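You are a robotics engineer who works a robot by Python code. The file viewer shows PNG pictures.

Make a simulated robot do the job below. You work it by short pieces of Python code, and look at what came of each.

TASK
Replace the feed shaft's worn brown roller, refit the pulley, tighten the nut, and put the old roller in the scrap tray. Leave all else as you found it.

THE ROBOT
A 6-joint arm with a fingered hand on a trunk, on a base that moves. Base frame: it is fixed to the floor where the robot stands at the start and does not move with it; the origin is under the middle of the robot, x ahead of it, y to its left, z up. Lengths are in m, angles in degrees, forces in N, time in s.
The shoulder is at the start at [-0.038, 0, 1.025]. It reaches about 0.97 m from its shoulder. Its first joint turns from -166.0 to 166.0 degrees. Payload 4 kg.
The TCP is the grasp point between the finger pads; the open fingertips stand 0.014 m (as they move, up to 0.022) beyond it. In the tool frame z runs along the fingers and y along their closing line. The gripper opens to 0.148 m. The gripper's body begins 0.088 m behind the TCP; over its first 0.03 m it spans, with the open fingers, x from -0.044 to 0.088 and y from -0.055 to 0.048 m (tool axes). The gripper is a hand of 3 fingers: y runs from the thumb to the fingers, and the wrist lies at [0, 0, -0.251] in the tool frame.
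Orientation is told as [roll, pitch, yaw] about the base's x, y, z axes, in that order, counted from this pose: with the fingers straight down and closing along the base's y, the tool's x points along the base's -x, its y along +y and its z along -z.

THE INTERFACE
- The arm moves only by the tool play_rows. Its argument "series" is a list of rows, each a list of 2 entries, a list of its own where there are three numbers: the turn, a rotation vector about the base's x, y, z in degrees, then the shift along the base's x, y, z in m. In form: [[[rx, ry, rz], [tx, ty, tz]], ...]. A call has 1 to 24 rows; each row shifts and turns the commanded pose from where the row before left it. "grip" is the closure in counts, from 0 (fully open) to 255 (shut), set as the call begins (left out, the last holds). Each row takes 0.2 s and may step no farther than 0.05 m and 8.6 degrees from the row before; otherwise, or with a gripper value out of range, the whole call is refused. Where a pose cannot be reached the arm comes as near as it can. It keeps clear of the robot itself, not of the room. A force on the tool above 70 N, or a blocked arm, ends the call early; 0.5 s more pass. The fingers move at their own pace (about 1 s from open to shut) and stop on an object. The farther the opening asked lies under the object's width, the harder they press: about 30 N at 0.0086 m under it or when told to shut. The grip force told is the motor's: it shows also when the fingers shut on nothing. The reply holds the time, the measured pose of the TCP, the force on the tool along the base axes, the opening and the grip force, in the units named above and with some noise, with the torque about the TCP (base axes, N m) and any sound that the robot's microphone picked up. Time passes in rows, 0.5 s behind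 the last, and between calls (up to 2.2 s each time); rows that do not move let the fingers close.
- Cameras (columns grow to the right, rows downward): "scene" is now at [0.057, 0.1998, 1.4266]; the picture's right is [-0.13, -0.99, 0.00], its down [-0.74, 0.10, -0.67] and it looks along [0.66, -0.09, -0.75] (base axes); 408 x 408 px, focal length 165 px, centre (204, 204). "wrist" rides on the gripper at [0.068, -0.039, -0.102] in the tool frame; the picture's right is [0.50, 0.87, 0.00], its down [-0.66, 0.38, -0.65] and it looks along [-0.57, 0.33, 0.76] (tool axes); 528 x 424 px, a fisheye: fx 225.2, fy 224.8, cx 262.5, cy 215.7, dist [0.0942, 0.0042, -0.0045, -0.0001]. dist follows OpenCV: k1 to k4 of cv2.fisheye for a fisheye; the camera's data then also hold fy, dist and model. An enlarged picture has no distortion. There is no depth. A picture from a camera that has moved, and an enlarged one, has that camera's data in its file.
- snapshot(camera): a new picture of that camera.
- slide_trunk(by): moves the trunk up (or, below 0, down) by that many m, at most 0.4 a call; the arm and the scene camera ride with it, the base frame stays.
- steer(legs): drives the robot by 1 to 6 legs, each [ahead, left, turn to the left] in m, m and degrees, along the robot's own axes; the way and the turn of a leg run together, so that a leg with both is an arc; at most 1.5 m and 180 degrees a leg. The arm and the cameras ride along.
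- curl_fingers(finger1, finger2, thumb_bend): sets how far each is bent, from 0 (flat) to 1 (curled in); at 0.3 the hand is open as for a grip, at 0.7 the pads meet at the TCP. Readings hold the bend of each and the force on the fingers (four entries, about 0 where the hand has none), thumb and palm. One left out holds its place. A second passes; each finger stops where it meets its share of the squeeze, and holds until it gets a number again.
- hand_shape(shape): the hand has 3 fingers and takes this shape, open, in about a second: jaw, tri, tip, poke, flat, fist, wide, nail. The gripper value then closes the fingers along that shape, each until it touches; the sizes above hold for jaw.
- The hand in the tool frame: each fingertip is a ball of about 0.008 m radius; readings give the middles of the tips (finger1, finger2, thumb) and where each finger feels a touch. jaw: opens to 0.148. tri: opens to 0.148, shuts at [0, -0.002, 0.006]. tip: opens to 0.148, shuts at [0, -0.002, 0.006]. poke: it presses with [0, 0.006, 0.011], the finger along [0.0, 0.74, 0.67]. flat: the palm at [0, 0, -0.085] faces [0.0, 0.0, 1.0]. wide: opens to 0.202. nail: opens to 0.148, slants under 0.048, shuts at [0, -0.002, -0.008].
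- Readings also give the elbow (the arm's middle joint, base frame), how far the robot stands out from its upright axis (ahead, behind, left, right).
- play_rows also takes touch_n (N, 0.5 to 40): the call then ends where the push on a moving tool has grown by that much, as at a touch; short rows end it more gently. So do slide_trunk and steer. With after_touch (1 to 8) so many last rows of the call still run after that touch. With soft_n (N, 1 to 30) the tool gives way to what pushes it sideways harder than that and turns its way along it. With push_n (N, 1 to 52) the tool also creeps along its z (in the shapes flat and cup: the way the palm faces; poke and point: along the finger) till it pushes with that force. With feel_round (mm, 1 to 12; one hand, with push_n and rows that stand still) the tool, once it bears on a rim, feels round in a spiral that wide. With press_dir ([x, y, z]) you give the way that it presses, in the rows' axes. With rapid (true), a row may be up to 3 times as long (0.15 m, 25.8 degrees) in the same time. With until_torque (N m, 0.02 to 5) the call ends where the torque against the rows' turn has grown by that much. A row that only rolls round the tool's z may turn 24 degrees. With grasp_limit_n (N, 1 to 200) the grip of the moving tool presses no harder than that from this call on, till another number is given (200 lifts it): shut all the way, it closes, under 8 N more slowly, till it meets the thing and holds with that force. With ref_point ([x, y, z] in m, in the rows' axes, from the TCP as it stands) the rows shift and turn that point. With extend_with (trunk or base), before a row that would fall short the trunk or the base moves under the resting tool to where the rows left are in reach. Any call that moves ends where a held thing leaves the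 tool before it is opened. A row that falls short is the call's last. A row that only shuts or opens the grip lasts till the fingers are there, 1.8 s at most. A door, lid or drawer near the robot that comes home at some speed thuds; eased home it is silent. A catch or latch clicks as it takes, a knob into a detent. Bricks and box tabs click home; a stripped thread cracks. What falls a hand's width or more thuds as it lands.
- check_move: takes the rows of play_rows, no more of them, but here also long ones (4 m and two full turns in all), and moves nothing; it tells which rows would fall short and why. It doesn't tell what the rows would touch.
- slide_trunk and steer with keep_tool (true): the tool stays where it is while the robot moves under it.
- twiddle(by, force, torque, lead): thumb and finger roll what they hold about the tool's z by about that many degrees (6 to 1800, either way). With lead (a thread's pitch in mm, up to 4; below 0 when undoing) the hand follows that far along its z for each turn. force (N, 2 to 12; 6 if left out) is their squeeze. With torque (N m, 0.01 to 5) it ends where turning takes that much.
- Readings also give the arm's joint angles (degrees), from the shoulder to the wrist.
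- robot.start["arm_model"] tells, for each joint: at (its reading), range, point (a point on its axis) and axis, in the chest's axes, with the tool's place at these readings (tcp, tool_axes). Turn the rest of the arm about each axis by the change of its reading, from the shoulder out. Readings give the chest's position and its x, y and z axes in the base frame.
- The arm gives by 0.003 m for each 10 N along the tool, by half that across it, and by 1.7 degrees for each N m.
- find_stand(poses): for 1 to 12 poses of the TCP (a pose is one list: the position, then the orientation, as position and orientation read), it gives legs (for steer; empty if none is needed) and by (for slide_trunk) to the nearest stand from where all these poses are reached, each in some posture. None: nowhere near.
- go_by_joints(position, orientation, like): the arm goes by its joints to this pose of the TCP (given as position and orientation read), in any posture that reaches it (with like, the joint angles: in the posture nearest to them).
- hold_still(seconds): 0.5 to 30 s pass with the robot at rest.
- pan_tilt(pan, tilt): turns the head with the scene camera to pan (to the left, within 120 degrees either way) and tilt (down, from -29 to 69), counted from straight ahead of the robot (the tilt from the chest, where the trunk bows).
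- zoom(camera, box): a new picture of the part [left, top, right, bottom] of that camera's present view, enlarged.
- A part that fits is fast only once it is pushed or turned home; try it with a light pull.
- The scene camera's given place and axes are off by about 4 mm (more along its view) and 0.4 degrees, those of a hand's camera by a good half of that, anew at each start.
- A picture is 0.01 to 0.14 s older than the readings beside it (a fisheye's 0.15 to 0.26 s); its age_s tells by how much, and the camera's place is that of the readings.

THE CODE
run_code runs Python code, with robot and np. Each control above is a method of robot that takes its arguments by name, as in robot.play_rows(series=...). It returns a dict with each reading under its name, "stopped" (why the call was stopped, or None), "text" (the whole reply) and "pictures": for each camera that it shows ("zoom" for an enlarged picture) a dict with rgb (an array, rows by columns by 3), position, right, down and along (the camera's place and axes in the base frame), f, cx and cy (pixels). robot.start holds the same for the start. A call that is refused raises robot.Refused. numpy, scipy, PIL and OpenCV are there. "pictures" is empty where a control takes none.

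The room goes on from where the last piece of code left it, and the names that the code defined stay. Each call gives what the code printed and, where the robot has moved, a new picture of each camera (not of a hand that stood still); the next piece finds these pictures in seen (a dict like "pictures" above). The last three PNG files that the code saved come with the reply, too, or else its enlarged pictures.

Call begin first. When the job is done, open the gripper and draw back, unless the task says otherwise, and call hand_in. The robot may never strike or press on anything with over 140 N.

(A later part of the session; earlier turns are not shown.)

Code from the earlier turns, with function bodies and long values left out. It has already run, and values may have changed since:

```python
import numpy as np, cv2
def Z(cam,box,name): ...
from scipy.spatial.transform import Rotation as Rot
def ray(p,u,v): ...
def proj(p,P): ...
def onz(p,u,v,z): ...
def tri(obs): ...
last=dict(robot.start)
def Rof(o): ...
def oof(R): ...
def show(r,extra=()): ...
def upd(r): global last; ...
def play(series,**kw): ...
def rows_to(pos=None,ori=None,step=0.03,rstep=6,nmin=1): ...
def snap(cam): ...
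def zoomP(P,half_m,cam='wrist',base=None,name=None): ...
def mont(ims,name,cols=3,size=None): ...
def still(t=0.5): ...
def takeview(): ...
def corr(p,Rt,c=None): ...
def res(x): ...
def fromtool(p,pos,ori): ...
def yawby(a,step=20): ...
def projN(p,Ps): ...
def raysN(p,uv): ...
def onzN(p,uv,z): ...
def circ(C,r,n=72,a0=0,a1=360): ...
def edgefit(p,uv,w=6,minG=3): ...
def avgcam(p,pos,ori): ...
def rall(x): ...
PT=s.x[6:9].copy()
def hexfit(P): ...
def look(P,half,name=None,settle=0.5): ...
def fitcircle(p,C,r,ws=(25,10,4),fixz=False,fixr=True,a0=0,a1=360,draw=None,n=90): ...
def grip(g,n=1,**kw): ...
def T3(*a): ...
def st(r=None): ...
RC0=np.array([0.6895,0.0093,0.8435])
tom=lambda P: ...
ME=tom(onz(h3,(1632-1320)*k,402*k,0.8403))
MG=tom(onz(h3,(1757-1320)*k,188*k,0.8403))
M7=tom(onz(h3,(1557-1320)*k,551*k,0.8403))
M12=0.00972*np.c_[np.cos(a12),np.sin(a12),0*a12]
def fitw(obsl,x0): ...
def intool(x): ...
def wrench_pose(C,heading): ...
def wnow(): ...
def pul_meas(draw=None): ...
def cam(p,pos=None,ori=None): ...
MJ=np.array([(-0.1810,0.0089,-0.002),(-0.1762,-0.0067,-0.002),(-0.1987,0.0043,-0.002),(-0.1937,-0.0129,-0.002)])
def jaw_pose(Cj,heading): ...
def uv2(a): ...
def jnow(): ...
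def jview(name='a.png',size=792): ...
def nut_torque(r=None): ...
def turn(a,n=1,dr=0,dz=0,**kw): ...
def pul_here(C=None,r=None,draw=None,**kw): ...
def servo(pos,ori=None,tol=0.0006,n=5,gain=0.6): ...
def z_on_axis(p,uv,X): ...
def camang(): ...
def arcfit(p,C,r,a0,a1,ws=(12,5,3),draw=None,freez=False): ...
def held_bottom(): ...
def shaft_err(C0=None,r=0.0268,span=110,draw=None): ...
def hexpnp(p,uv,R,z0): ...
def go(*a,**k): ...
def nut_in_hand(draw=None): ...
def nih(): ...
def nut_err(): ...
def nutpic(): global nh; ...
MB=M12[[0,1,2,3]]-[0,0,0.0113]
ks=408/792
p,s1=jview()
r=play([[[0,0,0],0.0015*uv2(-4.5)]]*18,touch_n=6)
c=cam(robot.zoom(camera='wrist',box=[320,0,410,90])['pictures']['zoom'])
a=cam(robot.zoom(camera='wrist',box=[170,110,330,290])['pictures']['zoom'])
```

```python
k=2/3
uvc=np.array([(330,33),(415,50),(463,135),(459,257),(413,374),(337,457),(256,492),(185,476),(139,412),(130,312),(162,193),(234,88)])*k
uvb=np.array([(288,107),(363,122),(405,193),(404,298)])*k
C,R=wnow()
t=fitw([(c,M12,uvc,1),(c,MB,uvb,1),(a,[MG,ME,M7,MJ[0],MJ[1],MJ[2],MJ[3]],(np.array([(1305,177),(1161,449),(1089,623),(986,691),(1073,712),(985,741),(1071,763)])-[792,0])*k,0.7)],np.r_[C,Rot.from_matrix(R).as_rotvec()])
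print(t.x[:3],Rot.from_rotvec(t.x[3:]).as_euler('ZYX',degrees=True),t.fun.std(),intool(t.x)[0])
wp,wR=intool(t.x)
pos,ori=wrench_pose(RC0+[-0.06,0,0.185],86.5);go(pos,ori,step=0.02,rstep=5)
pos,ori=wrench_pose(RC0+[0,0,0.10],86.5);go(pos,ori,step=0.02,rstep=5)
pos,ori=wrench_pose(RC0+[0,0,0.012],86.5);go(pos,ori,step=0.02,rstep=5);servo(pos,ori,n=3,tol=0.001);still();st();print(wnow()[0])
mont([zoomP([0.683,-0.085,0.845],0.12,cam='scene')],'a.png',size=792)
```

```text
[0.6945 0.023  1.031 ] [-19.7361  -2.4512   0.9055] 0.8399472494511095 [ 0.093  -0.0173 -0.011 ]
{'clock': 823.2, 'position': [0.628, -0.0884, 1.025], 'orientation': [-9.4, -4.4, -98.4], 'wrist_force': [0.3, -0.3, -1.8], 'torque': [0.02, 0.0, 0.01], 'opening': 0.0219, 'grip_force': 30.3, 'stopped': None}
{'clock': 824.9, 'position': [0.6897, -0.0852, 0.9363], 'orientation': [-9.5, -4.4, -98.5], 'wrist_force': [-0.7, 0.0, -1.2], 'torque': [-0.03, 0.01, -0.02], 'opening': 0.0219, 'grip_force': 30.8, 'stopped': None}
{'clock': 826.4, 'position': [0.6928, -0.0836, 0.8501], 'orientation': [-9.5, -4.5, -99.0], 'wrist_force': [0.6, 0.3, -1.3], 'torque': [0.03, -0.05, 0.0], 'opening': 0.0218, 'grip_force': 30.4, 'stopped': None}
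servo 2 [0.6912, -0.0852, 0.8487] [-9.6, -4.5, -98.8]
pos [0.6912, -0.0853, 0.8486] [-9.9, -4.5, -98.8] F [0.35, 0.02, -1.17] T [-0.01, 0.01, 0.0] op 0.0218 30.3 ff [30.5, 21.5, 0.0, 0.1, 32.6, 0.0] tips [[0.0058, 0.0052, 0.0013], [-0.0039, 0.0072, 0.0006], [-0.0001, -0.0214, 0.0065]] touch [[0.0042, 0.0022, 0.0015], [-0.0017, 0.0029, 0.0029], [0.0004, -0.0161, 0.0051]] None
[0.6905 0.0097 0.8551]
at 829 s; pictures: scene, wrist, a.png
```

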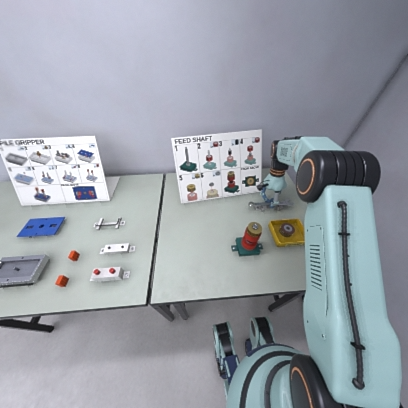

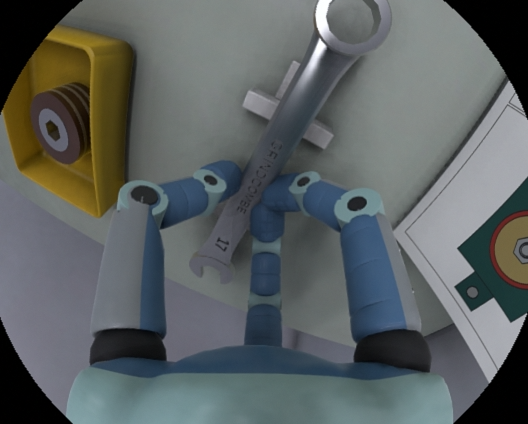

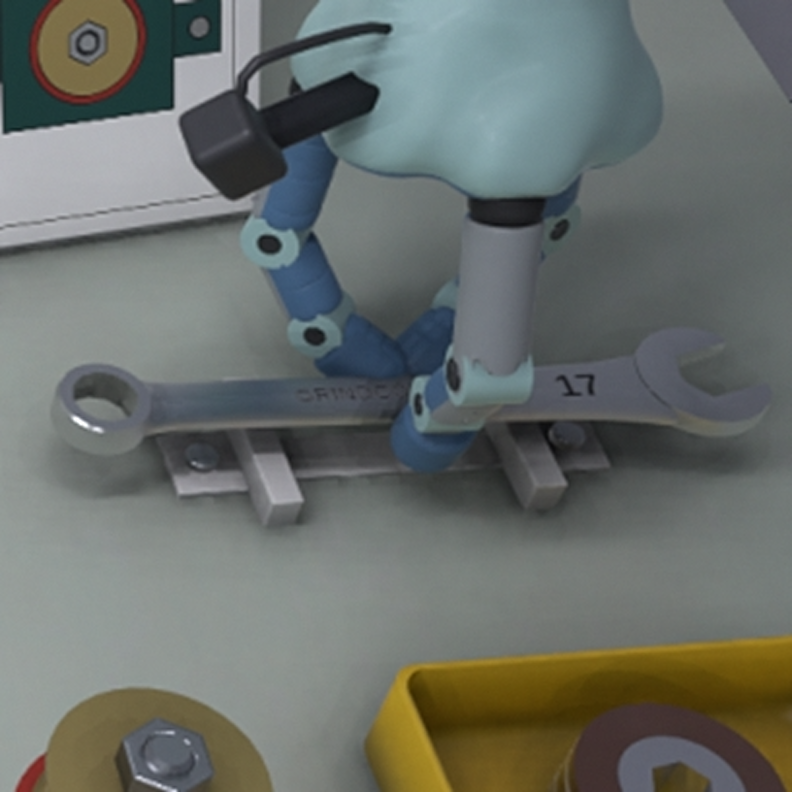

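```python
r=play([[[0,0,0],[0,0,-0.001]]]*17,touch_n=2.5);st();print(wnow()[0])
for g in (222,210,201): r=grip(g)
st()
r=play([[[0,0,0],[0,0,0.005]]]*8,touch_n=4);st()
go([0.688,-0.085,0.90],[0,0,-93.5],grip=185,quiet=True)
hh=look([0.683,-0.085,0.84],0.055);hr3=look([0.6885,0.009,0.845],0.02,settle=0)
go([0.66,-0.07,1.03],None,quiet=True)
go([PT[0],PT[1],1.03],[0,0,-90],grip=0,quiet=True)
ims=[];X,p=pul_here(draw=ims);print(X);pz=look(PT+[0,0,0.006],0.02,settle=0)
go([0.4935,0.10,1.05],[0,0,-60],quiet=True);go([0.47,0.24,1.05],[0,0,-60],quiet=True);go([0.47,0.24,0.95],[0,0,-60],quiet=True)
side=look([PT[0],PT[1],0.91],0.075)
mont([hh,hr3,pz],'a.png',size=660);mont([side],'b.png',size=792)
```

```text
pos [0.6903, -0.0861, 0.837] [-9.9, -4.5, -98.8] F [-0.2, 0.3, -0.5] T [0.0, 0.04, 0.02] op 0.0225 29.9 ff [31.0, 21.1, 0.1, 0.1, 32.6, 0.0] tips [[0.0058, 0.0052, 0.0013], [-0.0051, 0.0066, 0.0017], [-0.0001, -0.0214, 0.0065]] touch [[0.0038, 0.0023, 0.0017], [-0.0018, 0.0027, 0.0014], [0.0006, -0.0173, 0.0051]] stopped in row 15: the force on the tool changed by as much as was asked; the commanded pose now lies on the row's line, as far along as the tool got
[0.6896 0.0089 0.8435]
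pos [0.6896, -0.0868, 0.836] [-9.9, -4.5, -98.8] F [0.25, 0.09, 0.21] T [0.0, 0.04, 0.01] op 0.0309 0.0 ff [0.0, 0.0, 0.1, 0.0, 0.4, 0.0] tips [[0.0147, 0.0087, 0.0042], [-0.0135, 0.0105, 0.0045], [0.0004, -0.0243, 0.0061]] touch [None, None, [-0.0001, -0.0169, 0.0045]] None
pos [0.6899, -0.087, 0.8769] [-9.9, -4.5, -98.8] F [0.8, 0.4, 0.1] T [0.0, 0.0, -0.04] op 0.0298 0.0 ff [0.0, 0.1, 0.1, 0.0, 0.1, 0.0] tips [[0.0202, 0.0116, 0.006], [-0.0201, 0.0111, 0.006], [-0.0005, -0.024, 0.0058]] touch None None
[0.4929 0.089  0.9672]
at 847 s; pictures: scene, wrist, a.png, b.png
```

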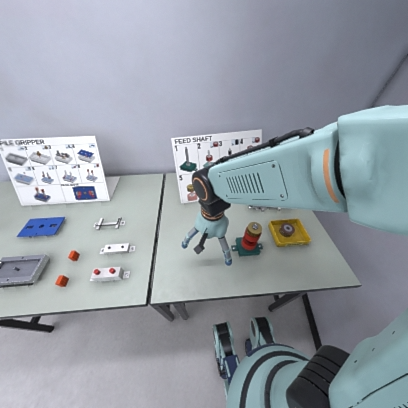

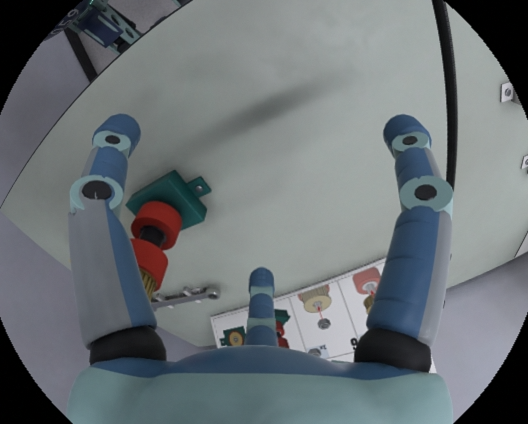

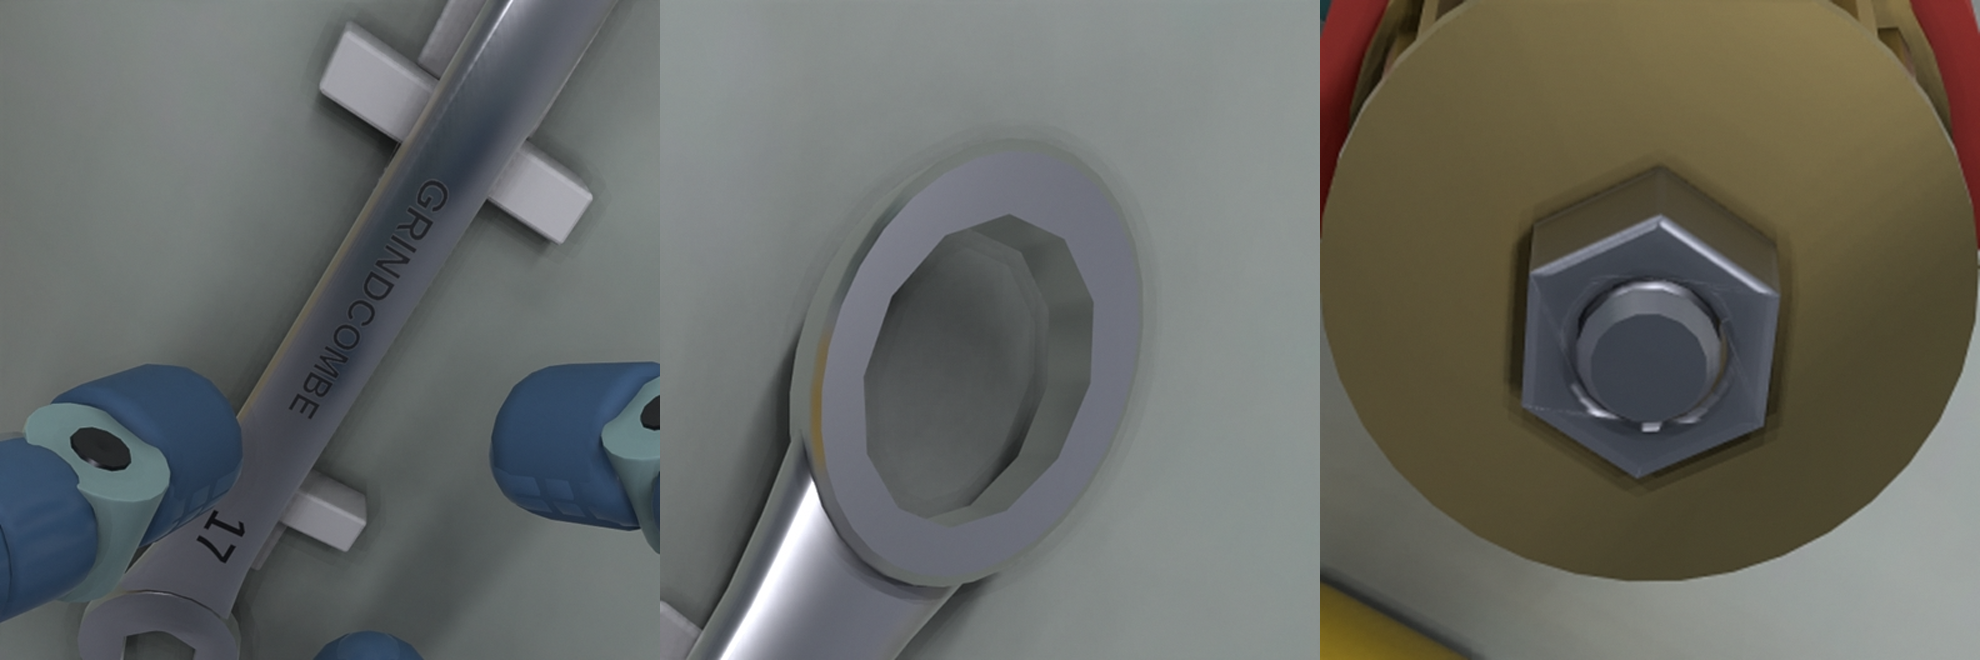

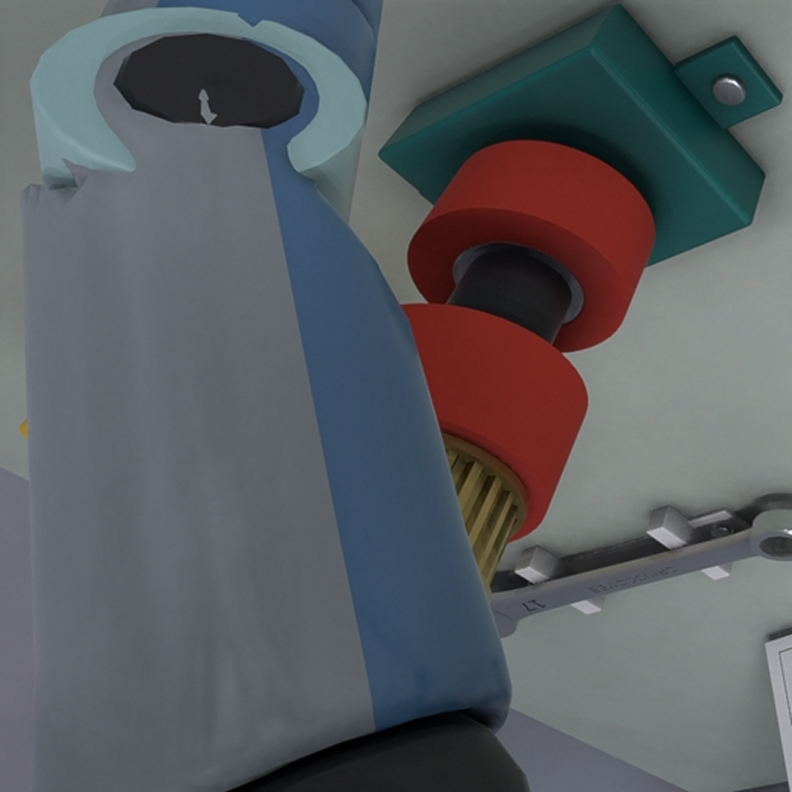

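```python
print('nut',hexpnp(pz,(np.array([(1660,215),(1779,294),(1764,427),(1639,479),(1523,407),(1531,272)])-[1320,0])*0.8,0.00978,0.974))
print('ring',onz(hr3,(979-660)*0.8,371*0.8,0.8435),RC0)
go([0.47,0.24,1.12],None,quiet=True)
go([0.50,0.0,1.19],[0,0,0],quiet=True)
go([0.46,-0.16,1.20],[0,0,0],quiet=True);still(2);st()
o1=zoomP([0.56,0.02,0.87],0.22,cam='scene');o2=zoomP([PT[0],PT[1],0.91],0.08,cam='scene')
mont([o1,o2],'a.png',size=792)
```

```text
nut (array([0.4935, 0.088 , 0.9738]), np.float64(0.009780000000000006), np.float64(54.93439946685936))
ring [0.6901 0.0099 0.8435] [0.6895 0.0093 0.8435]
pos [0.4612, -0.1598, 1.2007] [-0.1, 0.2, 0.3] F [-0.03, 0.1, 0.01] T [-0.01, -0.01, 0.02] op 0.1479 0.1 ff [0.0, 0.0, 0.0, 0.0, 0.1, 0.1] tips [[0.071, 0.0408, 0.0064], [-0.0721, 0.0411, 0.0057], [0.0003, -0.0816, 0.0057]] touch None None
at 855 s; pictures: scene, wrist, a.png
```

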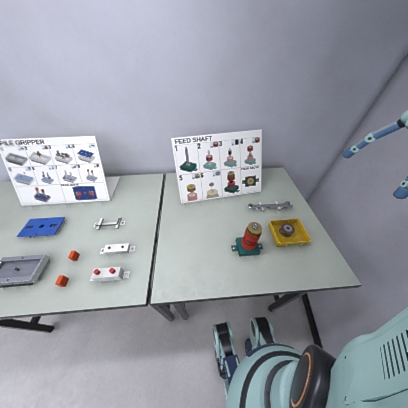

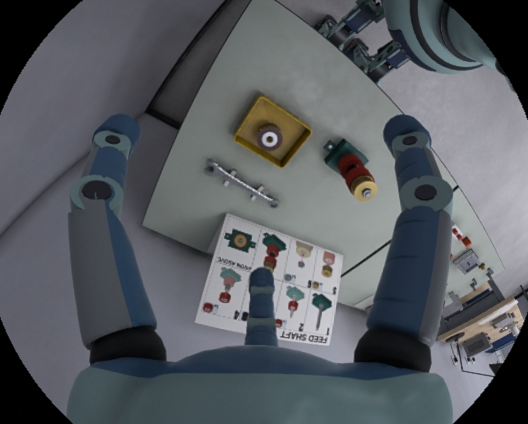

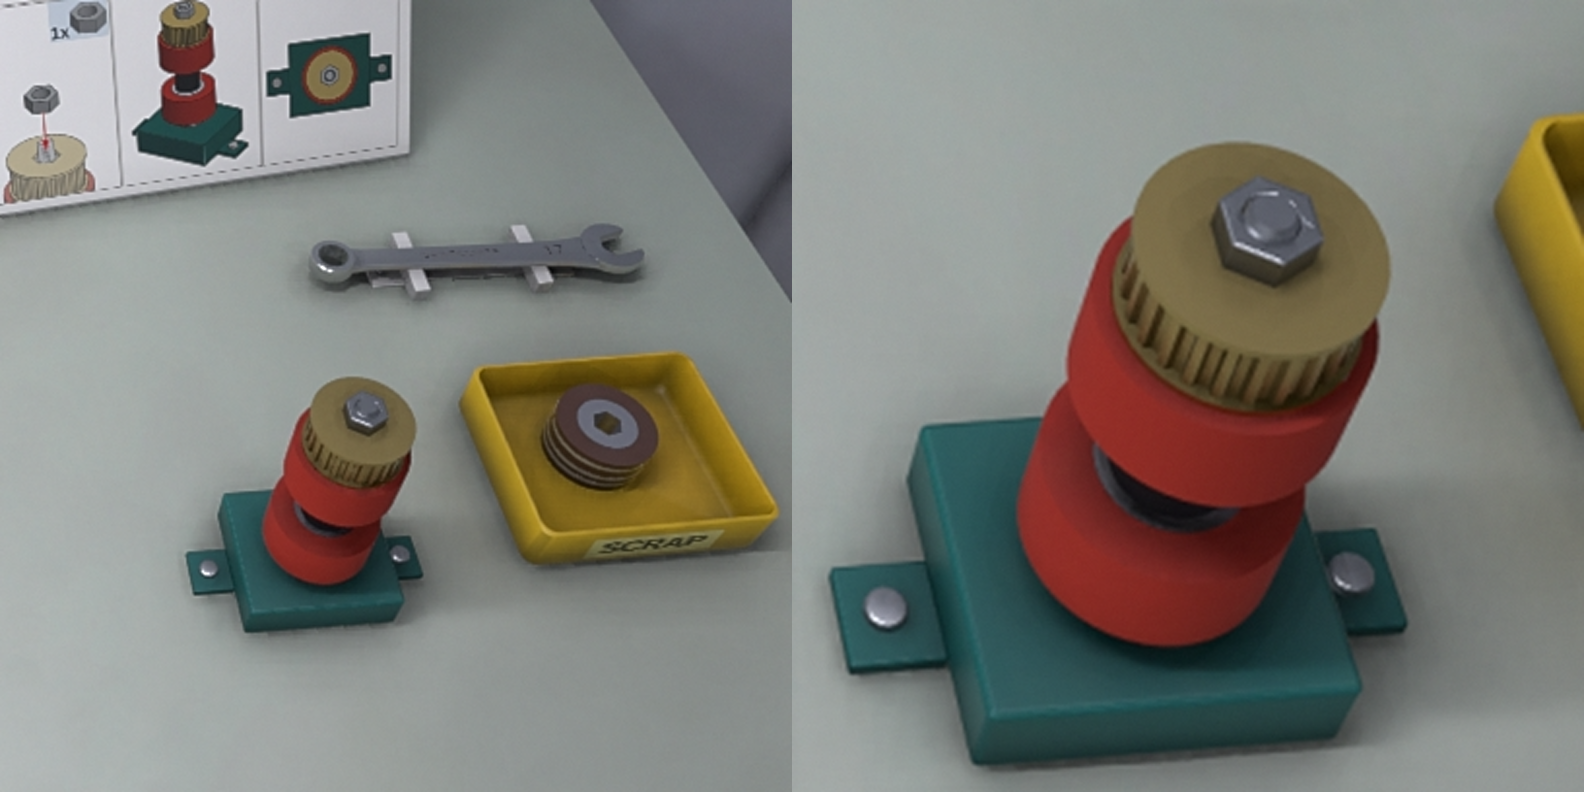

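Request:
hand_in()

```text
Handed in.
```

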